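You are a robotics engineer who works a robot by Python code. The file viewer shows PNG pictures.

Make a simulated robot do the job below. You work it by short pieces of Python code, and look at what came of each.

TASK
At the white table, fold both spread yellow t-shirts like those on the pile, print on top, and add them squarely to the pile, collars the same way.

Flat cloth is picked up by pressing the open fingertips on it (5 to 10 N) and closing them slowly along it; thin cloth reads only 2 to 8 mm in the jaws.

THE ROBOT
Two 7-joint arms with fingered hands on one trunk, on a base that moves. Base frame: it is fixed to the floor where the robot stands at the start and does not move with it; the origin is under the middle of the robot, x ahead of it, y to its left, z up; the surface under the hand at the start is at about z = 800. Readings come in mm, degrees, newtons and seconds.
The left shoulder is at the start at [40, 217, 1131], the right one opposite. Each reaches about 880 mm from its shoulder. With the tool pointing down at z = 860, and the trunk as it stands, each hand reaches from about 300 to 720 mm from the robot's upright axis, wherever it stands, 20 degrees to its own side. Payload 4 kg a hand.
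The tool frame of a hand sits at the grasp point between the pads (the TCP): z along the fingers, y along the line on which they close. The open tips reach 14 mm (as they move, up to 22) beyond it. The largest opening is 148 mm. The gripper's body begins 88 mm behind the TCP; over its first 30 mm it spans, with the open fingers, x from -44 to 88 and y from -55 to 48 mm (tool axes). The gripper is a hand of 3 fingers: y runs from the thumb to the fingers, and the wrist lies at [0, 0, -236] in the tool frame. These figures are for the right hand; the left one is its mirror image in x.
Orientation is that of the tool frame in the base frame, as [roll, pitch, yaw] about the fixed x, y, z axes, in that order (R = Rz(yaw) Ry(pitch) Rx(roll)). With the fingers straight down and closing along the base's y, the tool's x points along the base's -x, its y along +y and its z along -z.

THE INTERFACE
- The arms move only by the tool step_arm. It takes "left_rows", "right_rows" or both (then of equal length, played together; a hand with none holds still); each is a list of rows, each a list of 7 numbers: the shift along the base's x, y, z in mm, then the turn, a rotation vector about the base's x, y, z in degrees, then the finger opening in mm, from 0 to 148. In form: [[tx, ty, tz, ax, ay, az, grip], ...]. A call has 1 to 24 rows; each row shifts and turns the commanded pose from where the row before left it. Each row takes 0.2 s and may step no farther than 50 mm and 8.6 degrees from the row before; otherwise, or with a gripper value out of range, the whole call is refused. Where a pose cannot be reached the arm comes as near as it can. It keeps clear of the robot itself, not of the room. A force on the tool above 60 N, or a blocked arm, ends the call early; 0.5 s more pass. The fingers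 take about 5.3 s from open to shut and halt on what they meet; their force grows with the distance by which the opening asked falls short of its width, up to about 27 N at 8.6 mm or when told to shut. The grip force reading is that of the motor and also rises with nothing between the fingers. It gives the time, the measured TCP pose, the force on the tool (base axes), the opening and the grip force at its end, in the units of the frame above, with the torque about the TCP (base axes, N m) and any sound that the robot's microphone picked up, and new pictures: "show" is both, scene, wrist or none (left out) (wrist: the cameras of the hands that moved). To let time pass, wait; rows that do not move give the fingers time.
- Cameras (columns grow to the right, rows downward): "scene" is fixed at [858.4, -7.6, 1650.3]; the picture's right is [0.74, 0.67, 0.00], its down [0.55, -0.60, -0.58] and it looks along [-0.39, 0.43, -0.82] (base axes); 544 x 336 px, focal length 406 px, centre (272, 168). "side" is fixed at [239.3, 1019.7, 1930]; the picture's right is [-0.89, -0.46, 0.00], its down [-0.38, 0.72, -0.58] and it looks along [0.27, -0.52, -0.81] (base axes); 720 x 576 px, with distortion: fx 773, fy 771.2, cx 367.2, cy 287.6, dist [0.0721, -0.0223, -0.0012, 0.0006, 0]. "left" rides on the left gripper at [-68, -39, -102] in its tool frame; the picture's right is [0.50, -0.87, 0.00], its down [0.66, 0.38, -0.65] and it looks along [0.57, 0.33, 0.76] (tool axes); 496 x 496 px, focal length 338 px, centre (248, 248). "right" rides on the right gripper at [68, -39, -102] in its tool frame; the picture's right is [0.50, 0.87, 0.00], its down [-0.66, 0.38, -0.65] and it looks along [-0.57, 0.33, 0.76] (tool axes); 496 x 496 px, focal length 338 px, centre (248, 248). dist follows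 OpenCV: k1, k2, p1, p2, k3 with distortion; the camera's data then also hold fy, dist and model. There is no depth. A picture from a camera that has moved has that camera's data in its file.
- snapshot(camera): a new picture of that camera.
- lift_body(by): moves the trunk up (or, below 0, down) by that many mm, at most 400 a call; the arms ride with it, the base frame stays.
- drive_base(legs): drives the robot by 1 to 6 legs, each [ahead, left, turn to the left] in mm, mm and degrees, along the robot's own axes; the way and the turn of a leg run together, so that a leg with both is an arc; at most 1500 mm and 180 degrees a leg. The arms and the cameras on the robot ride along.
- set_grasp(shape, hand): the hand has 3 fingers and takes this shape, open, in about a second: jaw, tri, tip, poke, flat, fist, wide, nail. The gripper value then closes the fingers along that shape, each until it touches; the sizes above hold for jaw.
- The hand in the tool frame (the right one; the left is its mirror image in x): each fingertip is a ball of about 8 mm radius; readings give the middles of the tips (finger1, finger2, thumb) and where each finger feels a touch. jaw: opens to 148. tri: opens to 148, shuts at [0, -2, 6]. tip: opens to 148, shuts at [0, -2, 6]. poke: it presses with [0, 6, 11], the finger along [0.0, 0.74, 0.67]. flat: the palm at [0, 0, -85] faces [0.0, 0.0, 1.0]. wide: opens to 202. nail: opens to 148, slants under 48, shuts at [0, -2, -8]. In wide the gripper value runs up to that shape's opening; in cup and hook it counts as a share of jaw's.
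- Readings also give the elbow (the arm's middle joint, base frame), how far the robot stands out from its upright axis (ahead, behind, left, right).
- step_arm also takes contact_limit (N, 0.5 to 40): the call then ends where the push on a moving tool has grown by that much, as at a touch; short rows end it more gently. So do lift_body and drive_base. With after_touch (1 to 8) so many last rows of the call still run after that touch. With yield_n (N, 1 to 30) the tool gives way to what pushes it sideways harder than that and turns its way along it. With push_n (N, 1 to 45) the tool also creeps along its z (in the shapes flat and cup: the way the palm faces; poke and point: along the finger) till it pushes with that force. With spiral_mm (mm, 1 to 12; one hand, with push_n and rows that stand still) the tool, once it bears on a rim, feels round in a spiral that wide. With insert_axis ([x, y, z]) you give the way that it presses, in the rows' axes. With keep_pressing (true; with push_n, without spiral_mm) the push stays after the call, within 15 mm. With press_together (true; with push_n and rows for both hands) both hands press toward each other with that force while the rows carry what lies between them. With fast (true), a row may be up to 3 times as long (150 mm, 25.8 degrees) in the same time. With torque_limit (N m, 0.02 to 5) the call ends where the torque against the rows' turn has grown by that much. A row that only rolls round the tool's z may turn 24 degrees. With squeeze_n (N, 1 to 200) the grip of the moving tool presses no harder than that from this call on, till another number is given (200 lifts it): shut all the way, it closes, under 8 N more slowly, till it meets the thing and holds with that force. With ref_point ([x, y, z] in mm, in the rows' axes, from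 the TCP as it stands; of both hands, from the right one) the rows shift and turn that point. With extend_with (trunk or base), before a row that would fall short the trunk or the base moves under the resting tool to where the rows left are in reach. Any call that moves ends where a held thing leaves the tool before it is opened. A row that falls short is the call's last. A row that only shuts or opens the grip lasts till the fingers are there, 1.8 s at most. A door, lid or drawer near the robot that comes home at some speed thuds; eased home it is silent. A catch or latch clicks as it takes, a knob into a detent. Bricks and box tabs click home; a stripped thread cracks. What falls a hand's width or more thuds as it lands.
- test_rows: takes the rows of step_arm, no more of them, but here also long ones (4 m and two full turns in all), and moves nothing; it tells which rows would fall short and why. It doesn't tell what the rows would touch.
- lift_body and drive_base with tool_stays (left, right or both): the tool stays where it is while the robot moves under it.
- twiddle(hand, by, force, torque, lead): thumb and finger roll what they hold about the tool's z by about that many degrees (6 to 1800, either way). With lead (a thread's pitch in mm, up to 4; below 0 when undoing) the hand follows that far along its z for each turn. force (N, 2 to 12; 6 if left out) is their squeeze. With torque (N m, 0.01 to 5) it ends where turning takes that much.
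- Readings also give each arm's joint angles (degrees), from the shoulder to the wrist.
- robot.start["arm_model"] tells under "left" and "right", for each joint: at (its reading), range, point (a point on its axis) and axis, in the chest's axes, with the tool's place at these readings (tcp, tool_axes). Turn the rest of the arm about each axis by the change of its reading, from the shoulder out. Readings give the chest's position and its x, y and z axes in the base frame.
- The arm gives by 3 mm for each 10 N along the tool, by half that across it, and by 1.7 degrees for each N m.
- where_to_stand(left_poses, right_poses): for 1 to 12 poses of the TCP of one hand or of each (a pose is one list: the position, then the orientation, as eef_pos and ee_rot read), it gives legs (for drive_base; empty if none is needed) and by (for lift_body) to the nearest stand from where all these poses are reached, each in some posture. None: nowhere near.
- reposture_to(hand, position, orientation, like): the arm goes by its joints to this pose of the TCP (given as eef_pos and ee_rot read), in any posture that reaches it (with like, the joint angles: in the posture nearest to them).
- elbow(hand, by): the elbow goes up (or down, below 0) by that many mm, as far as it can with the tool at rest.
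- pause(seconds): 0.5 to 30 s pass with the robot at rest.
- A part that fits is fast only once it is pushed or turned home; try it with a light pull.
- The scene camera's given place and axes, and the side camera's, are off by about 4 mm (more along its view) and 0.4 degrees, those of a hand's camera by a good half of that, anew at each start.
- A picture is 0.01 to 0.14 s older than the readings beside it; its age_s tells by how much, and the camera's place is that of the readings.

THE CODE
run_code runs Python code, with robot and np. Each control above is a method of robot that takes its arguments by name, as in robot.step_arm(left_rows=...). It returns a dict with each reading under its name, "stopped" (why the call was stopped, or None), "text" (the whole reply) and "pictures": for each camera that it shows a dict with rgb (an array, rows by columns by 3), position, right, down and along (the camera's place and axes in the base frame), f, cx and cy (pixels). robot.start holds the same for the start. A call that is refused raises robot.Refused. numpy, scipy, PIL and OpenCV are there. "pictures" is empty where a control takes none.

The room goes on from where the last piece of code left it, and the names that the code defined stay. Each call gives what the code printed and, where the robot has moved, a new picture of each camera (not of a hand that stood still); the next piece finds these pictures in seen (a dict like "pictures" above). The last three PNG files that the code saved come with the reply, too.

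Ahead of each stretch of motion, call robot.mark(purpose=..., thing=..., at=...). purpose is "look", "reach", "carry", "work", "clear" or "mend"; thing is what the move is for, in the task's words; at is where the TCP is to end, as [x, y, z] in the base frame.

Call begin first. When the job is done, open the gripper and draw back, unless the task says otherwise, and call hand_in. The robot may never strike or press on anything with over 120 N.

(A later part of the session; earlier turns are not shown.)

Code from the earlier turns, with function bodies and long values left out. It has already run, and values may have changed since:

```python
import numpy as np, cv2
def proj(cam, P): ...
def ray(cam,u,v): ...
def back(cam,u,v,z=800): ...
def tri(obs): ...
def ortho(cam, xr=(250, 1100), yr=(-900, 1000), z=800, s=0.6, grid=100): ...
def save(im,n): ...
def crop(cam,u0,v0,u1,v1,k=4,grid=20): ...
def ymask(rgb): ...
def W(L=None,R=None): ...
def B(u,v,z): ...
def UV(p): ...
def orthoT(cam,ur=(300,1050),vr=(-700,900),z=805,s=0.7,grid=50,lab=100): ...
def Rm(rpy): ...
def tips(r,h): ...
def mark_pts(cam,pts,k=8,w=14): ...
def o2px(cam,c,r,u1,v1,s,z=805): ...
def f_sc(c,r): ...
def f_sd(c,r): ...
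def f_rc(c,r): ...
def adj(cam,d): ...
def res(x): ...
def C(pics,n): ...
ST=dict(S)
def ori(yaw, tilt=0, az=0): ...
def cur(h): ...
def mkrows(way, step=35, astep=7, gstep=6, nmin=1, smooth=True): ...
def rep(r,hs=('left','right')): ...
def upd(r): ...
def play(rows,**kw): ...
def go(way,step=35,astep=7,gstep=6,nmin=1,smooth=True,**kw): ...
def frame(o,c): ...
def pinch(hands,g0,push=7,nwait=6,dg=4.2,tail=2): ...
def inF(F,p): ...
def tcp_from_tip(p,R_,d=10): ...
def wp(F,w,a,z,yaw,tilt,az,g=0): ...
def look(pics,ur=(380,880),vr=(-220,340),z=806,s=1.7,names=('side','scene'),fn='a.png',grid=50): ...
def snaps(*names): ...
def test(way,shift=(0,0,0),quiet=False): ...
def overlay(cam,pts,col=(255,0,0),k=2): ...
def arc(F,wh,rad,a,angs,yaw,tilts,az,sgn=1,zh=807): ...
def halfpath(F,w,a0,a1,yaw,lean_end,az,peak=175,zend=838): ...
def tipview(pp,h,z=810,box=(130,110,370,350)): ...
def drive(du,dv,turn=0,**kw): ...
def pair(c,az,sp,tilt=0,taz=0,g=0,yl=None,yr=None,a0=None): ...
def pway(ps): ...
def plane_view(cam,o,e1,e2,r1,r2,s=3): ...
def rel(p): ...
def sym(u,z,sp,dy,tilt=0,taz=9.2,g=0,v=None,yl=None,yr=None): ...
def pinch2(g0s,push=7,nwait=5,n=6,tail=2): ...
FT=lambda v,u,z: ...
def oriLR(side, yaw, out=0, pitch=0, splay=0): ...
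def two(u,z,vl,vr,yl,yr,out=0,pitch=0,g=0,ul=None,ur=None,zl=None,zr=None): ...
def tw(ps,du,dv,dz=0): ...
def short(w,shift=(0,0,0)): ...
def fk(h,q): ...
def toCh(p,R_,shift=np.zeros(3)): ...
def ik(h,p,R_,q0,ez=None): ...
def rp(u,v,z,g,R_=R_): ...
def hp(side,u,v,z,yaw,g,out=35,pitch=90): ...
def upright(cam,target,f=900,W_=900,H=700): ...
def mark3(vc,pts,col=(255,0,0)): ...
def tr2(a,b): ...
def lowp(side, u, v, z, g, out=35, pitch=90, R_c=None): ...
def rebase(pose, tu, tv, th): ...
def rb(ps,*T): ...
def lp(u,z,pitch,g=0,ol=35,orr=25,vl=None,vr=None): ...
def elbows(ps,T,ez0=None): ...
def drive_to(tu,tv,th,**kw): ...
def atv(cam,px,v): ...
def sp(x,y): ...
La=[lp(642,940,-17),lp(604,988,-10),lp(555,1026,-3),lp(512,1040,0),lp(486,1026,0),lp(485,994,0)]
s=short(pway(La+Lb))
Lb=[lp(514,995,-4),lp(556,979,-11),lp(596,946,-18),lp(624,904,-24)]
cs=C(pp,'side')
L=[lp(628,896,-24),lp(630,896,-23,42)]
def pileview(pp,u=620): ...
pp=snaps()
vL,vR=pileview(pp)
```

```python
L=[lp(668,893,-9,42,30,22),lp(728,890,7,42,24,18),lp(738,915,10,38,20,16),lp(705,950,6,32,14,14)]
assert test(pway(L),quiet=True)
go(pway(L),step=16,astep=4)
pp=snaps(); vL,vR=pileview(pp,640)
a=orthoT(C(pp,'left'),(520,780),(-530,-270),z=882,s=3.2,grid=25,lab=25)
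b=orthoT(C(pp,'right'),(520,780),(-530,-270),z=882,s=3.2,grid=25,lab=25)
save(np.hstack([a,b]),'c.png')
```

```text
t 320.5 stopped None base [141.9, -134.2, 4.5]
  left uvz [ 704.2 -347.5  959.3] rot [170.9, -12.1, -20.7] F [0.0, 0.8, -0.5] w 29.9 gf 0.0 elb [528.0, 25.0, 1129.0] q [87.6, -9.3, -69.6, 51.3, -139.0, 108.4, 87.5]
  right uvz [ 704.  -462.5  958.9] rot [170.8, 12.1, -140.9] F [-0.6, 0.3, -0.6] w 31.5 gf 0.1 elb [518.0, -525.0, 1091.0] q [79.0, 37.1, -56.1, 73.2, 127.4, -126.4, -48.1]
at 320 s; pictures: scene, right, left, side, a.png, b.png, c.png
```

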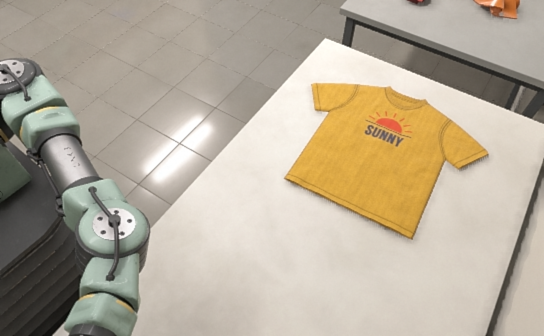

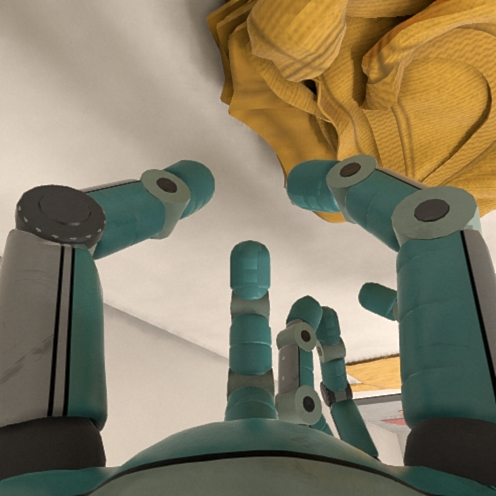

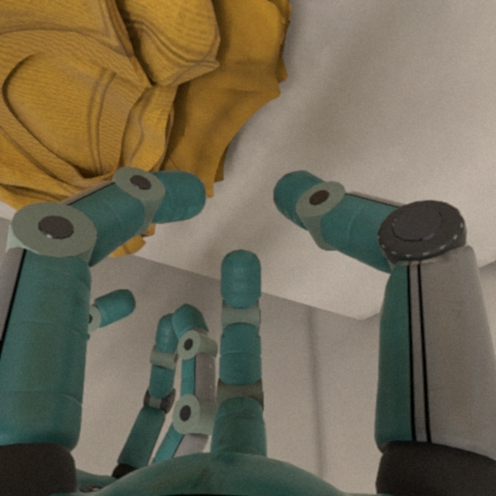

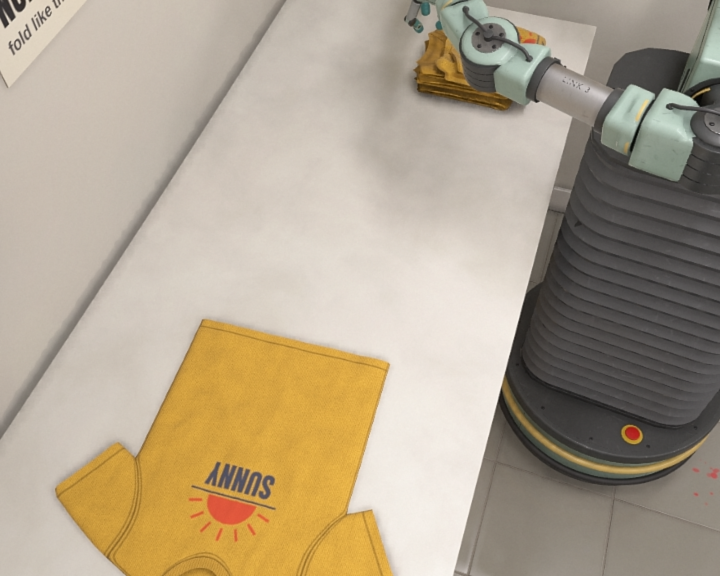

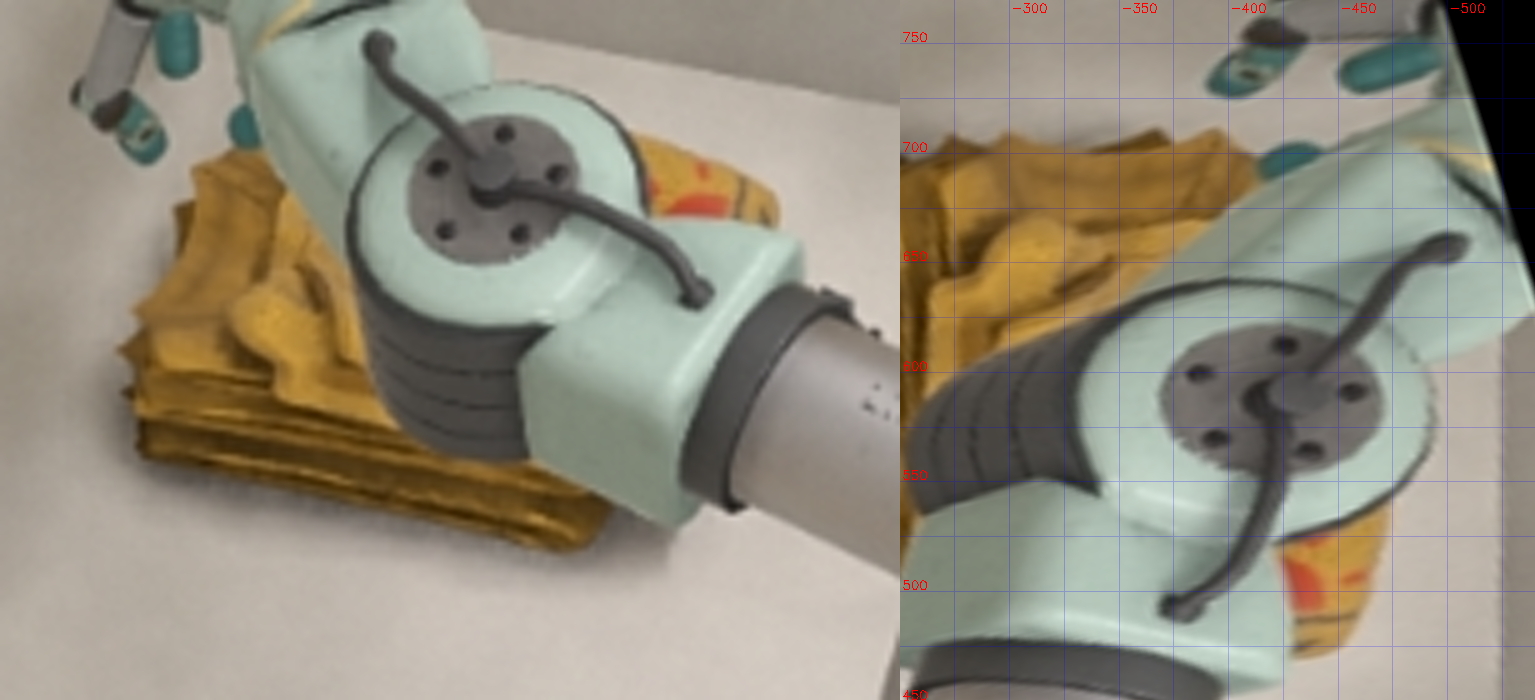

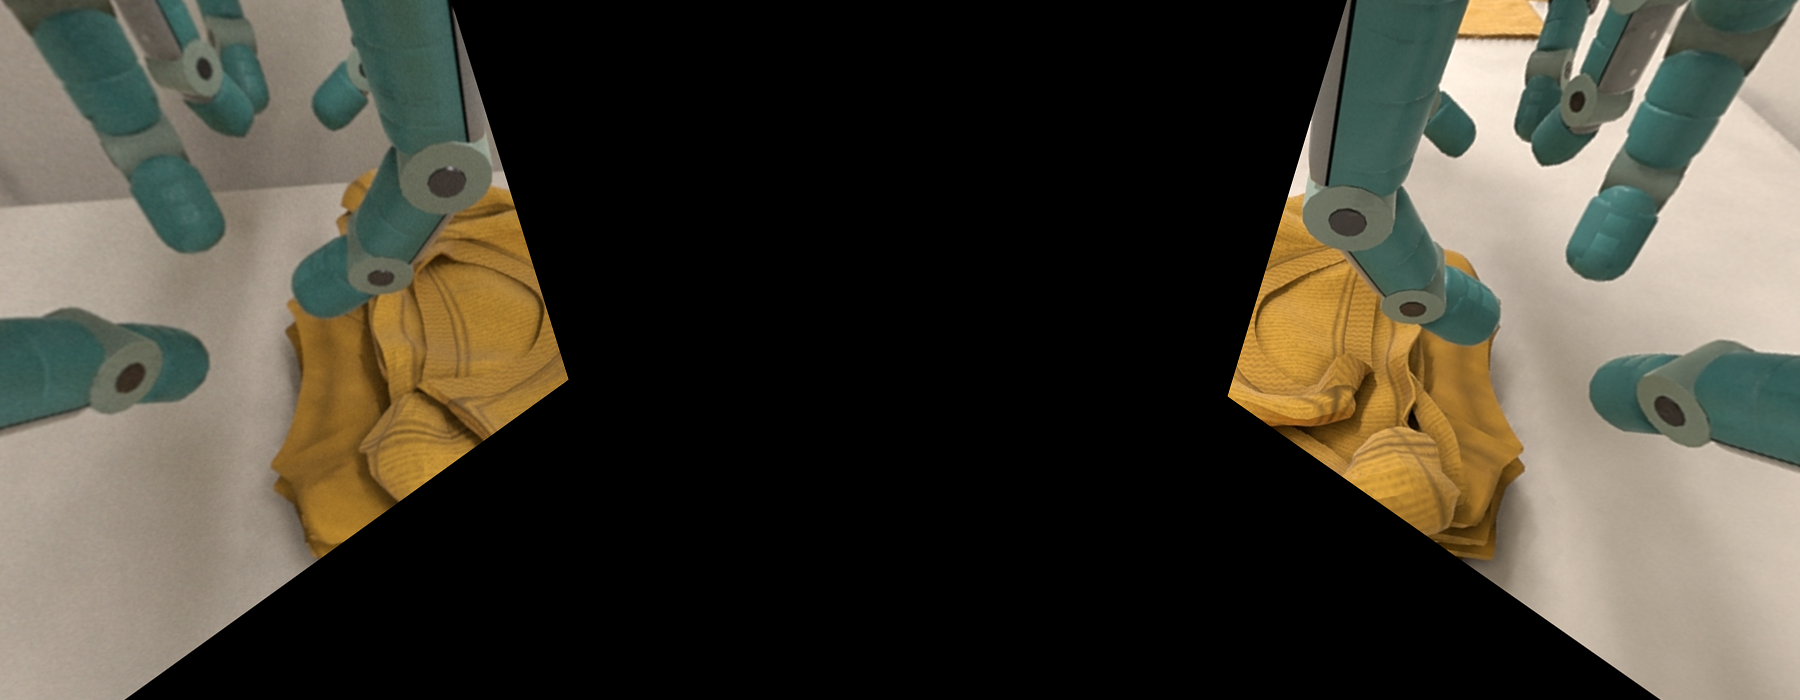

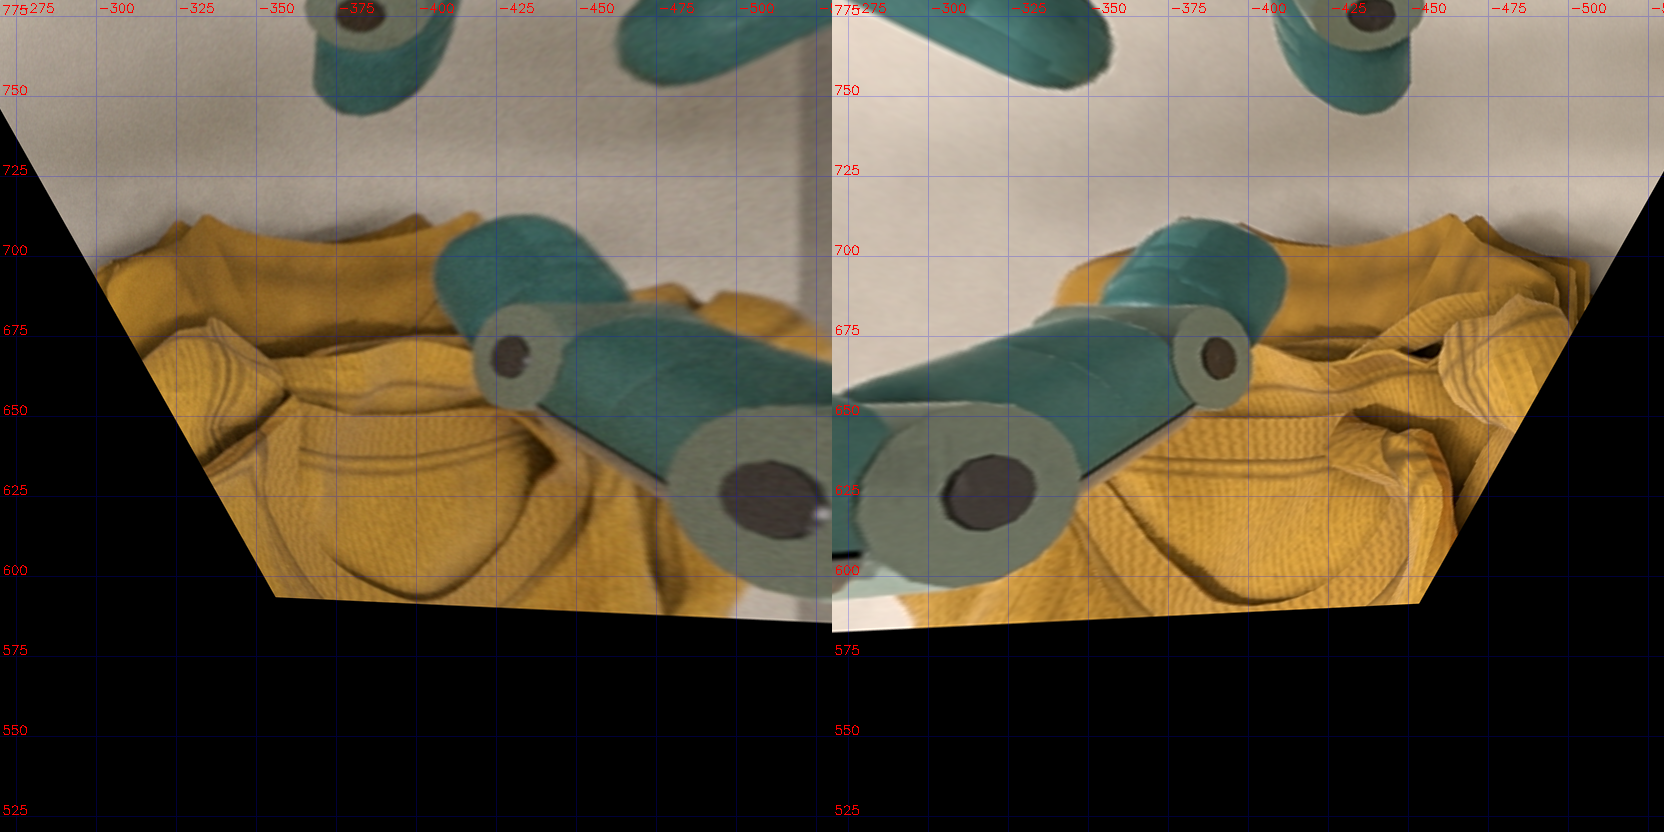

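```python
robot.mark(purpose='reach',thing='yellow t-shirt (shoulders of the top half)',at=[float(x) for x in B(616,-338,900)])
L=[lp(618,935,0,28,12,12,vl=-340,vr=-456)]
print(short(pway(L+[lp(616,872,0,28,12,12,vl=-340,vr=-456),lp(650,905,0,0,12,12,vl=-338,vr=-460),lp(680,890,0,0,12,12,vl=-338,vr=-460)])),elbows(L,(119,-155,-4.7)))
go(pway(L),step=22,astep=4)
pp=snaps()
a=orthoT(C(pp,'left'),(500,740),(-520,-260),z=884,s=3.4,grid=25,lab=25)
b=orthoT(C(pp,'right'),(500,740),(-530,-270),z=884,s=3.4,grid=25,lab=25)
save(np.hstack([a,b]),'c.png')
save(np.hstack([tipview(pp,'left',z=882,box=(80,0,420,330)),tipview(pp,'right',z=882,box=(80,0,420,330))]),'b.png')
```

```text
every row is in reach [-646]
t 321.9 stopped None base [141.9, -134.2, 4.5]
  left uvz [ 617.4 -337.6  945.6] rot [169.7, -5.9, -20.4] F [0.5, 0.7, -0.1] w 26.9 gf 0.0 elb [531.0, 57.0, 1107.0] q [84.2, -4.1, -71.2, 73.1, -138.3, 116.2, 100.8]
  right uvz [ 617.8 -457.8  945.4] rot [169.6, 5.9, -141.5] F [0.8, -0.3, 0.3] w 28.1 gf 0.0 elb [485.0, -575.0, 1094.0] q [78.7, 46.8, -63.2, 93.1, 136.7, -126.0, -34.5]
at 322 s; pictures: scene, right, left, side, c.png
```

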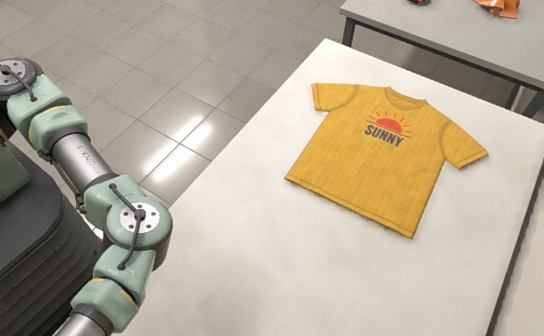

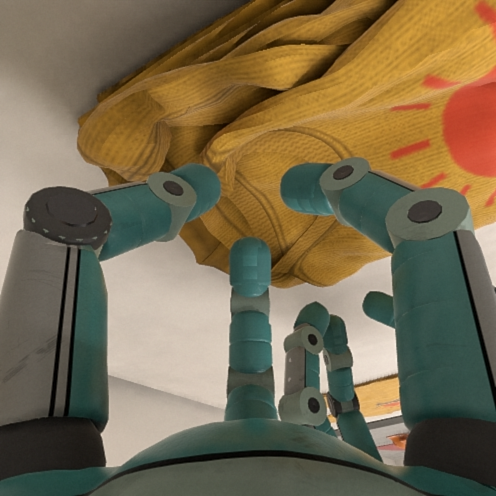

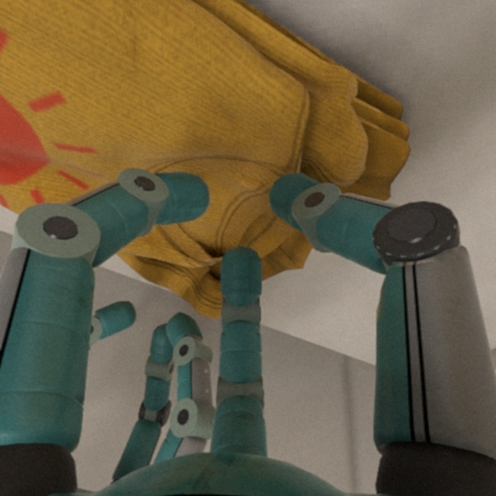

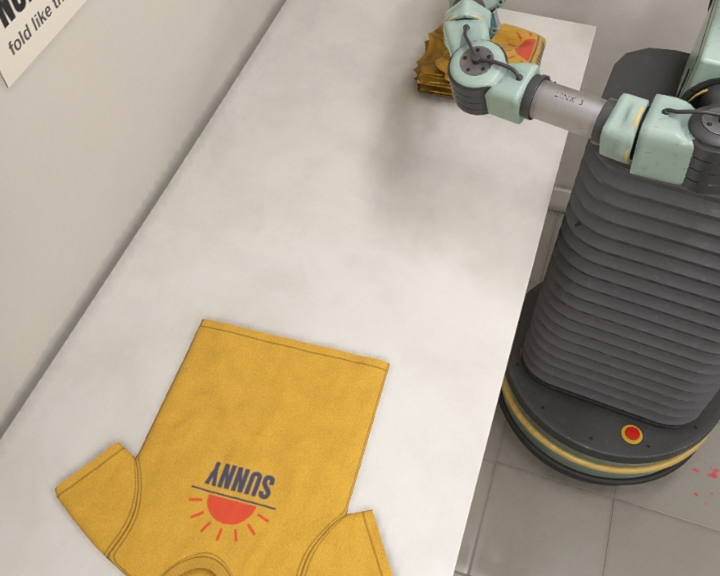

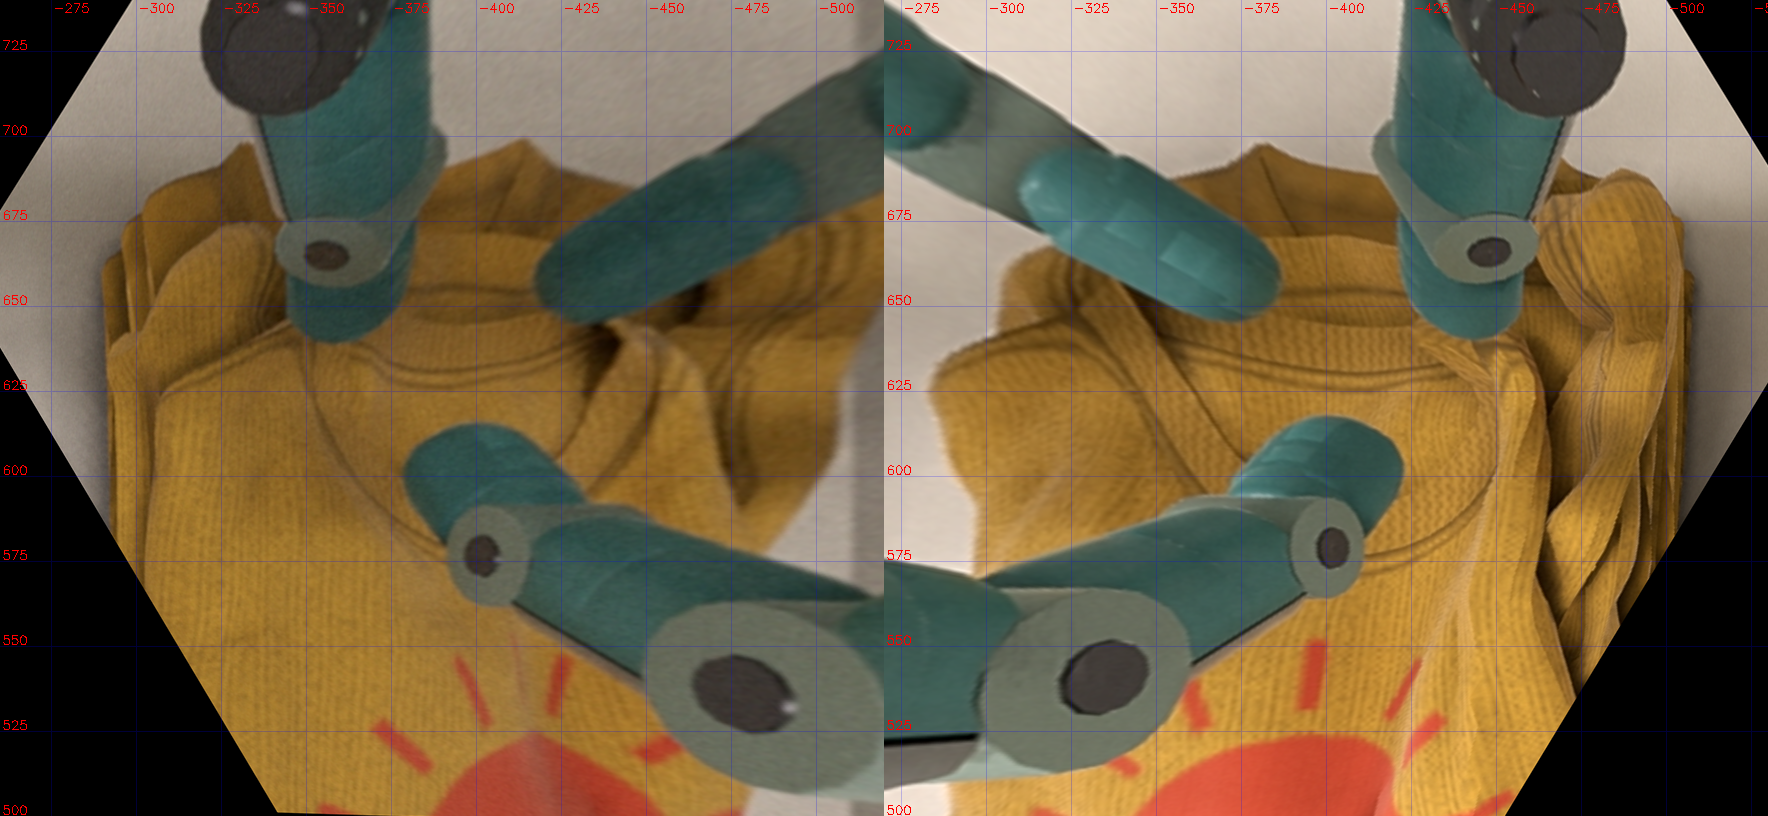

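```python
def sh2(u,z,g,vl=-331,vr=-450,ul=0,zl=0,gl=None,pitch=0):
    return (hp('left',u-4+ul,vl,z+zl,159,g if gl is None else gl,15,pitch),hp('right',u,vr,z,69,g,5,pitch))
L=[sh2(613,890,24,gl=27.5)]
print(short(pway(L+[sh2(613,868,24),sh2(640,905,0),sh2(680,890,0,-329,-462)])))
go(pway(L),step=14,astep=7)
pp=snaps('left','right')
save(np.hstack([cv2.resize(pp[h]['rgb'][20:340,90:410],None,fx=2.8,fy=2.8,interpolation=cv2.INTER_CUBIC) for h in ('left','right')]),'b.png')
for h in ('left','right'): print(h,[UV(t).round(0) for t in tips(ST,h)])
```

```text
every row is in reach
t 323.7 stopped None base [141.9, -134.2, 4.5]
  left uvz [ 609.  -327.9  899.4] rot [166.9, -7.5, -20.2] F [0.8, 0.7, 0.6] w 26.9 gf 0.1 elb [526.0, 82.0, 1061.0] q [77.1, -0.2, -70.7, 80.4, -140.7, 111.3, 104.7]
  right uvz [ 612.4 -451.3  899.9] rot [177.5, 4.3, -111.3] F [-0.4, 0.0, 1.0] w 24.0 gf 0.0 elb [489.0, -558.0, 1054.0] q [70.8, 43.3, -58.7, 97.2, 130.5, -133.4, -56.2]
left [array([ 587., -330.,  894.]), array([ 621., -348.,  899.]), array([ 620., -311.,  889.])]
right [array([ 595., -459.,  893.]), array([ 613., -430.,  896.]), array([ 630., -461.,  893.])]
at 324 s; pictures: scene, right, left, side, b.png
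```

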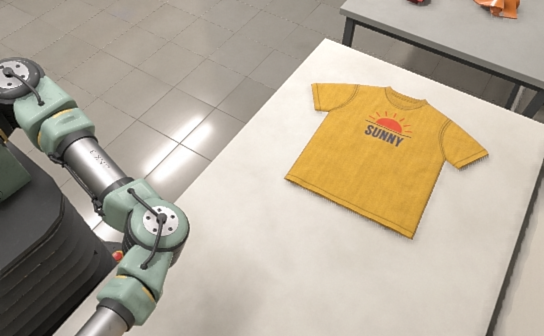

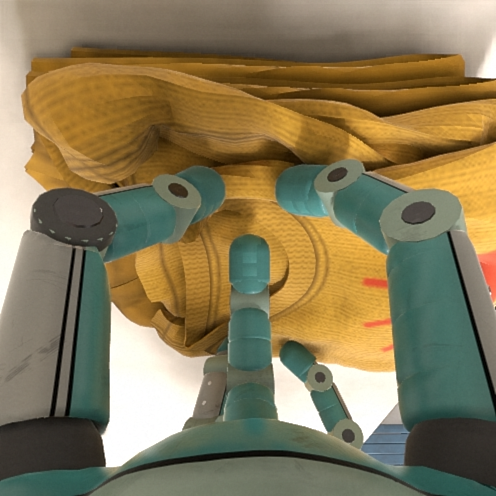

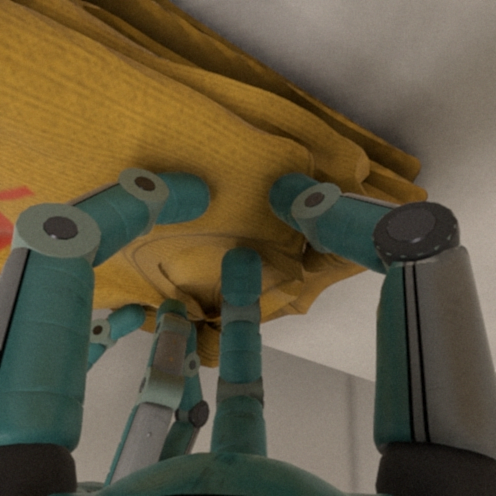

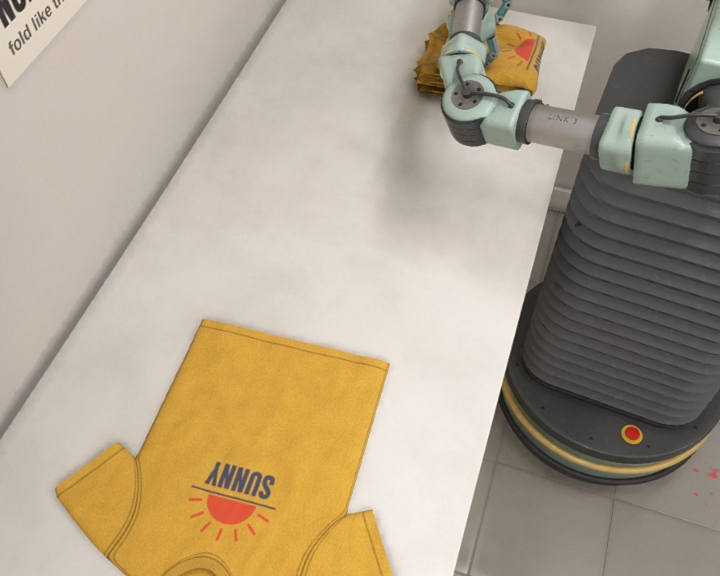

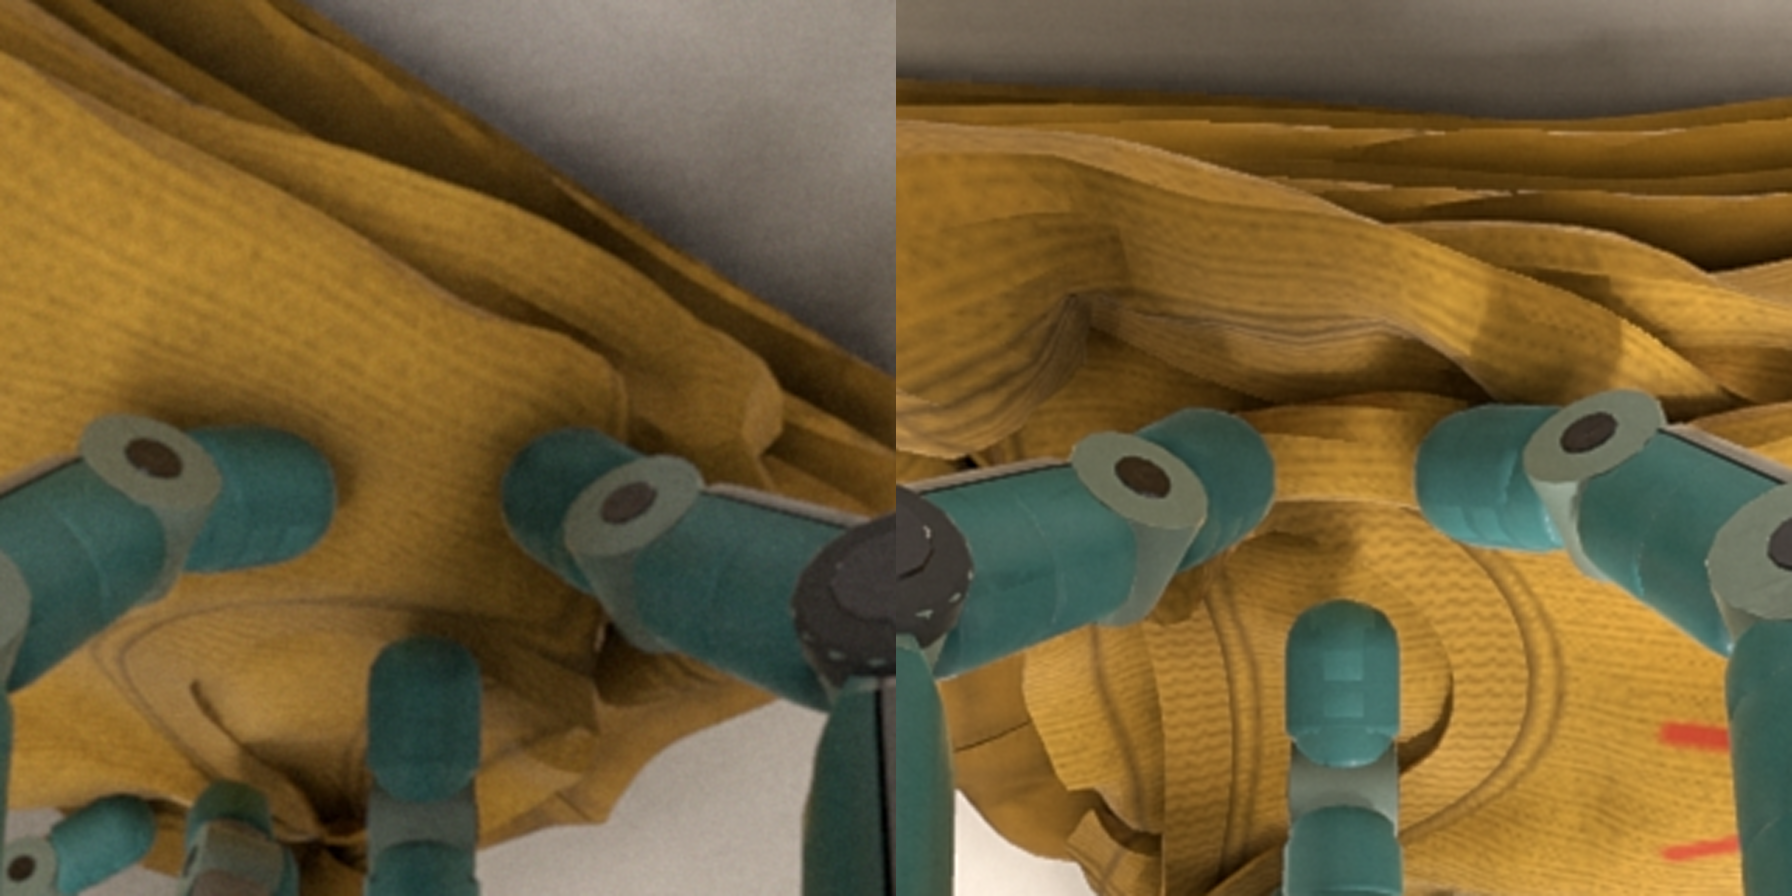

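```python
go(pway([sh2(613,877,24,gl=27.5)]),step=8)
r=pinch2({'left':27.5,'right':24},push=4.5,nwait=5)
pp=snaps('left','right')
save(np.hstack([cv2.resize(pp[h]['rgb'][20:340,90:410],None,fx=2.8,fy=2.8,interpolation=cv2.INTER_CUBIC) for h in ('left','right')]),'b.png')
```

```text
t 325.6 stopped None base [141.9, -134.2, 4.5]
  left uvz [ 609.  -328.7  887.7] rot [167.0, -7.5, -20.2] F [-0.5, 0.9, 2.4] w 29.4 gf 0.0 elb [524.0, 81.0, 1053.0] q [75.9, -0.3, -71.2, 80.0, -141.2, 110.2, 104.8]
  right uvz [ 613.6 -451.   886.6] rot [177.5, 4.3, -111.3] F [0.2, 0.4, 0.8] w 24.5 gf 0.0 elb [488.0, -556.0, 1044.0] q [68.7, 42.9, -57.9, 96.8, 128.1, -132.4, -57.6]
t 330.0 stopped None base [141.9, -134.1, 4.5]
  left uvz [ 609.2 -329.7  883.2] rot [167.0, -7.5, -20.2] F [0.1, 2.0, 3.4] w 12.4 gf 27.0 elb [524.0, 79.0, 1051.0] q [75.5, -0.5, -71.4, 79.6, -141.4, 109.7, 104.8]
  right uvz [ 613.9 -449.7  879.9] rot [177.5, 4.5, -111.4] F [1.2, 1.0, 4.1] w 13.1 gf 26.8 elb [486.0, -556.0, 1039.0] q [67.6, 42.7, -57.4, 96.7, 126.8, -131.8, -58.3]
at 330 s; pictures: scene, right, left, side, b.png
```

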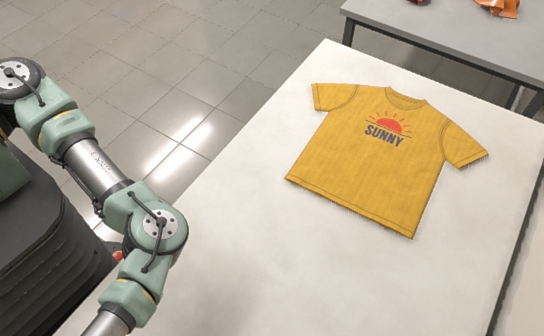

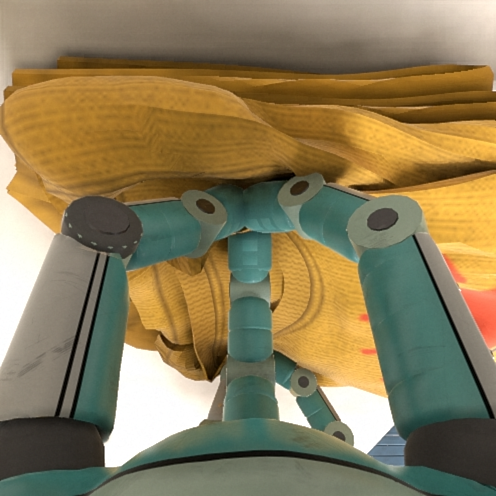

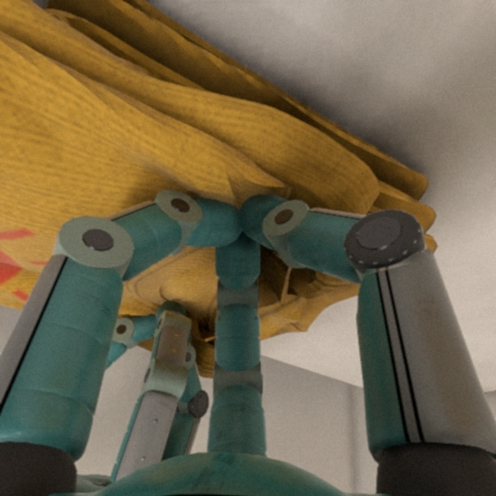

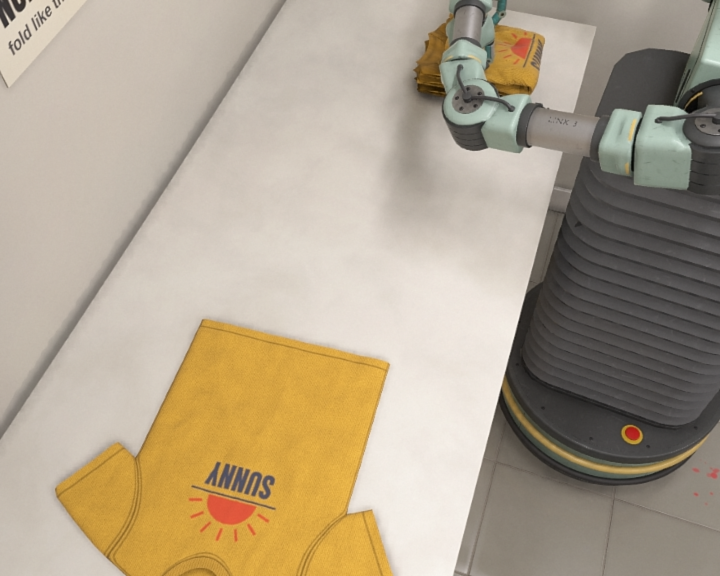

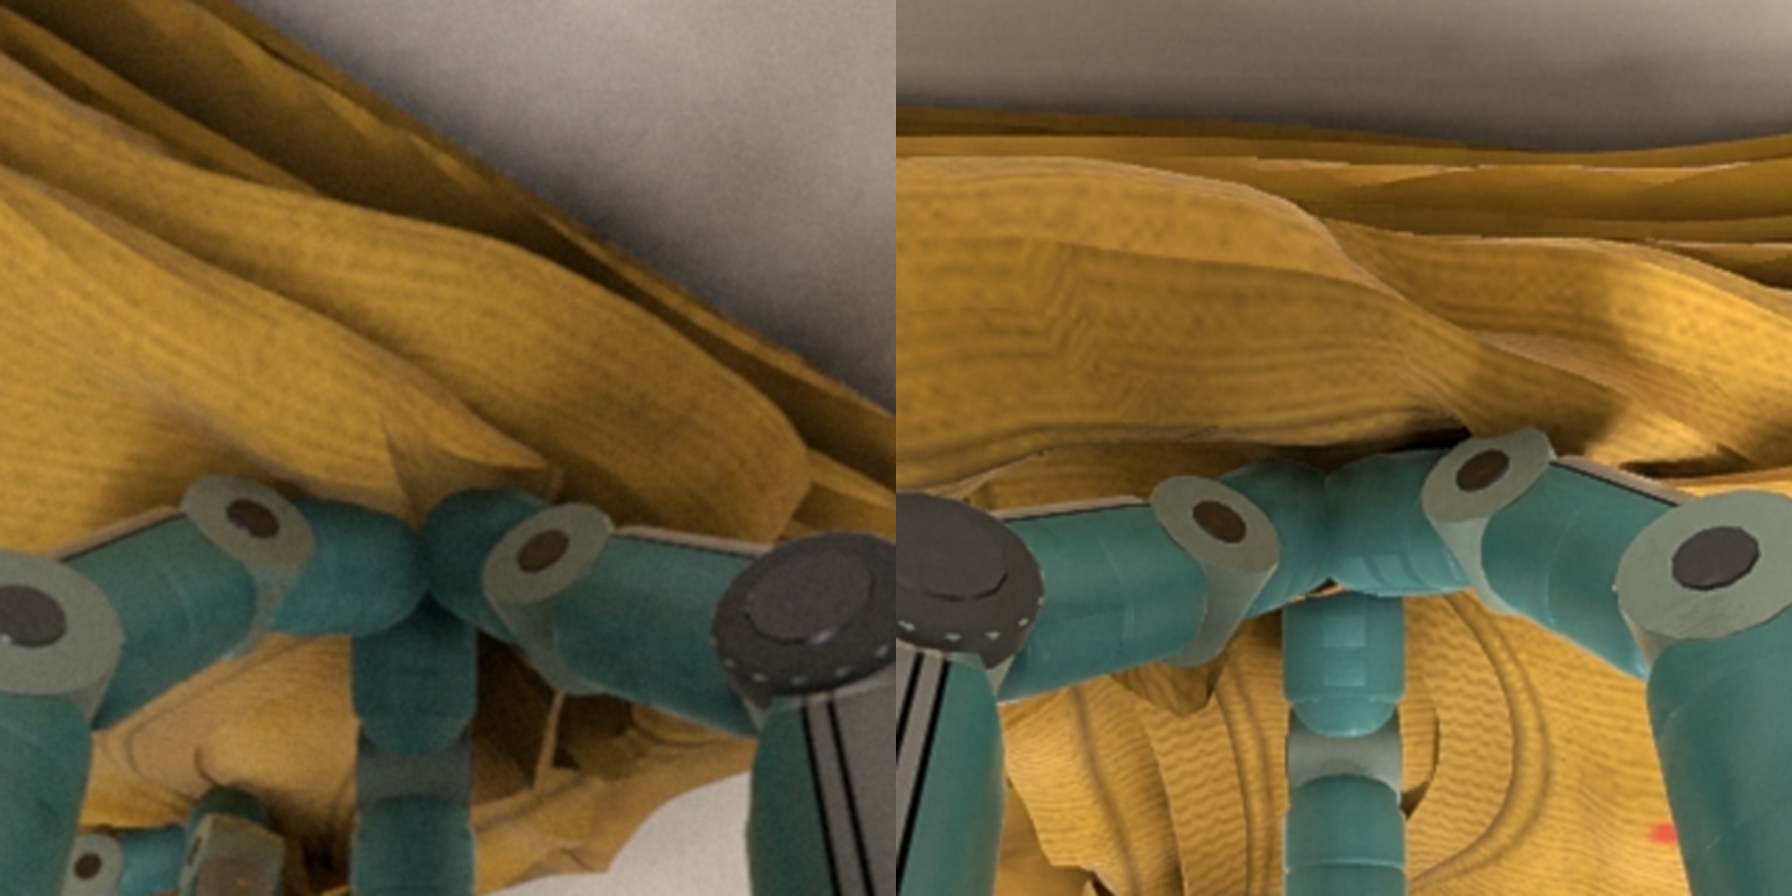

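```python
robot.mark(purpose='work',thing='yellow t-shirt (top half, roll the fold)',at=[float(x) for x in B(676,-330,900)])
go(pway([sh2(616,888,0),sh2(626,903,0,-331,-453)]),step=9)
pp=snaps()
save(np.hstack([cv2.resize(pp[h]['rgb'],None,fx=1.8,fy=1.8,interpolation=cv2.INTER_CUBIC) for h in ('left','right')]),'b.png')
save(cv2.resize(pp['side']['rgb'][0:140,390:570],None,fx=5,fy=5,interpolation=cv2.INTER_CUBIC),'a.png')
```

```text
t 331.5 stopped None base [141.9, -134.2, 4.5]
  left uvz [ 621.7 -328.8  911. ] rot [166.9, -7.5, -20.2] F [0.3, 0.2, 0.3] w 12.2 gf 26.7 elb [528.0, 78.0, 1073.0] q [79.0, -0.8, -70.6, 76.9, -139.1, 111.2, 102.4]
  right uvz [ 626.5 -454.1  910.8] rot [177.4, 4.5, -110.9] F [-0.5, 0.2, 0.0] w 13.1 gf 27.7 elb [496.0, -552.0, 1064.0] q [73.1, 42.1, -59.5, 93.2, 131.4, -134.0, -58.4]
at 332 s; pictures: scene, right, left, side, b.png, a.png
```

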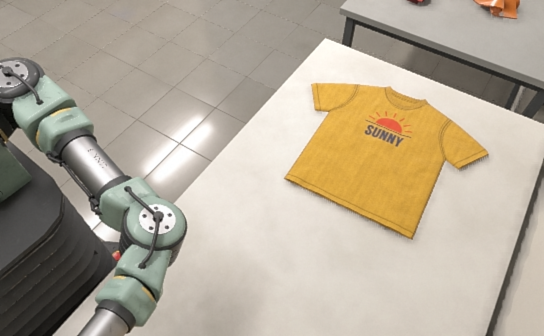

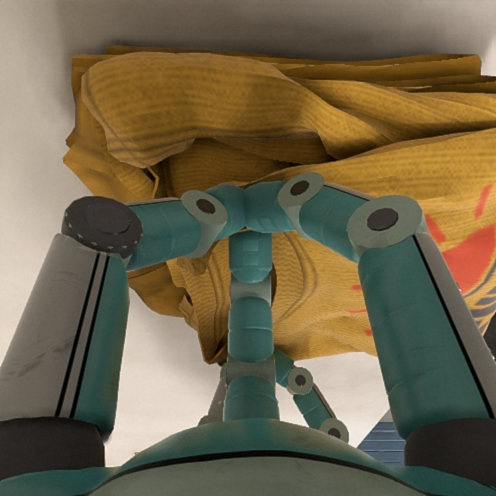

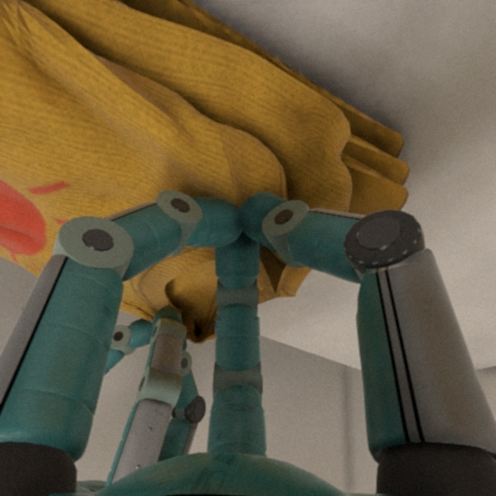

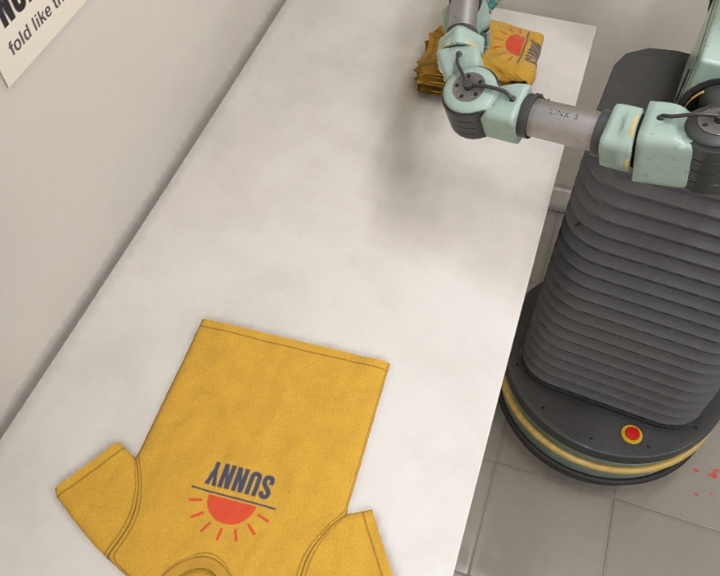

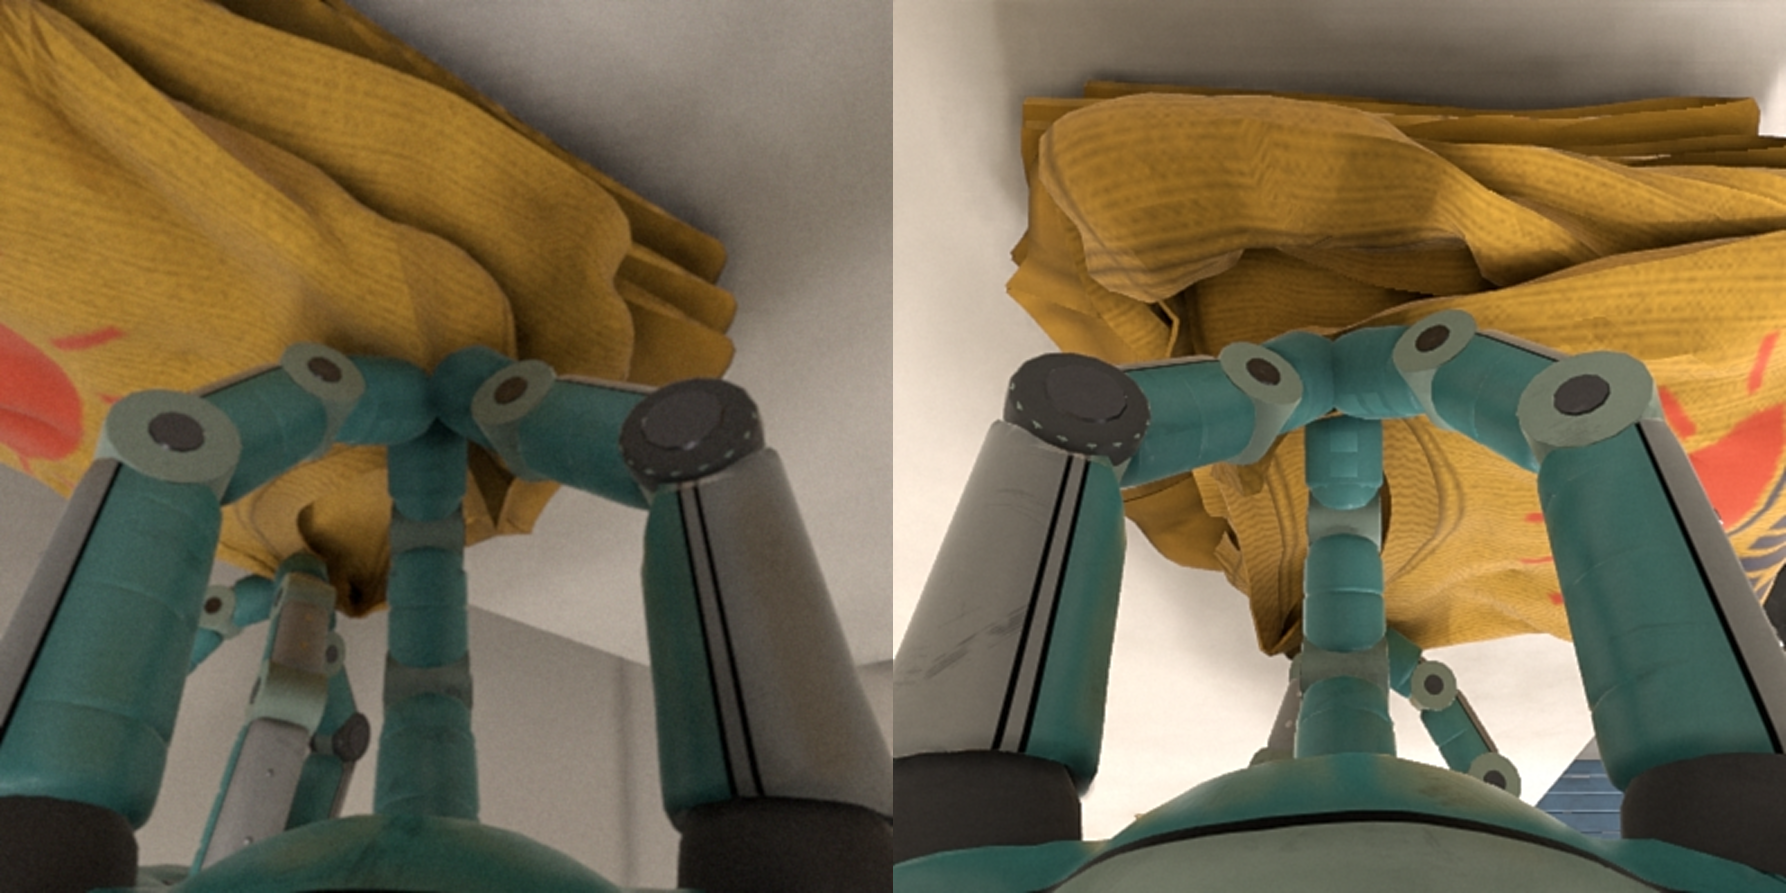

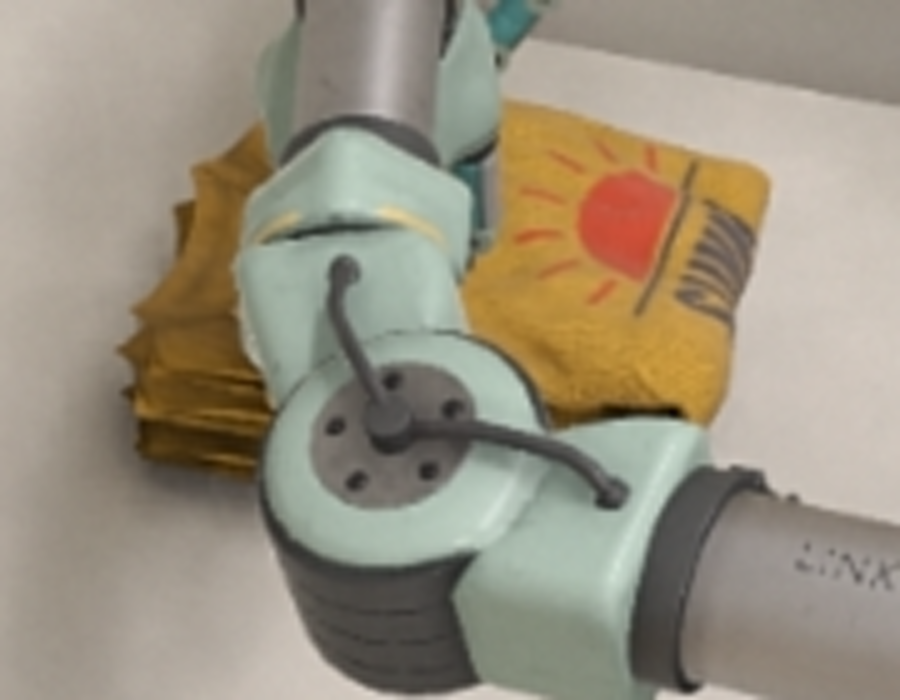

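```python
go(pway([sh2(648,914,0,-332,-460),sh2(672,908,0,-334,-466)]),step=9)
pp=snaps(); cs=C(pp,'side')
save(np.hstack([cv2.resize(pp[h]['rgb'],None,fx=1.8,fy=1.8,interpolation=cv2.INTER_CUBIC) for h in ('left','right')]),'b.png')
save(np.hstack([cv2.resize(pp['side']['rgb'][0:140,390:570],None,fx=5,fy=5,interpolation=cv2.INTER_CUBIC),orthoT(cs,(450,770),(-540,-250),z=892,s=701/320,grid=25,lab=50)[:700]]),'a.png')
```

```text
t 336.9 stopped None base [141.9, -134.2, 4.5]
  left uvz [ 667.4 -331.9  918.1] rot [167.0, -7.5, -20.2] F [-0.5, -0.5, 0.1] w 12.2 gf 27.3 elb [530.0, 58.0, 1093.0] q [82.1, -4.0, -70.6, 62.4, -136.2, 108.8, 93.2]
  right uvz [ 671.7 -467.   917.7] rot [177.5, 3.9, -110.9] F [0.0, 1.8, -1.1] w 13.1 gf 27.5 elb [516.0, -522.0, 1072.0] q [75.7, 36.7, -58.6, 79.1, 129.1, -136.6, -65.7]
at 337 s; pictures: scene, right, left, side, b.png, a.png
```

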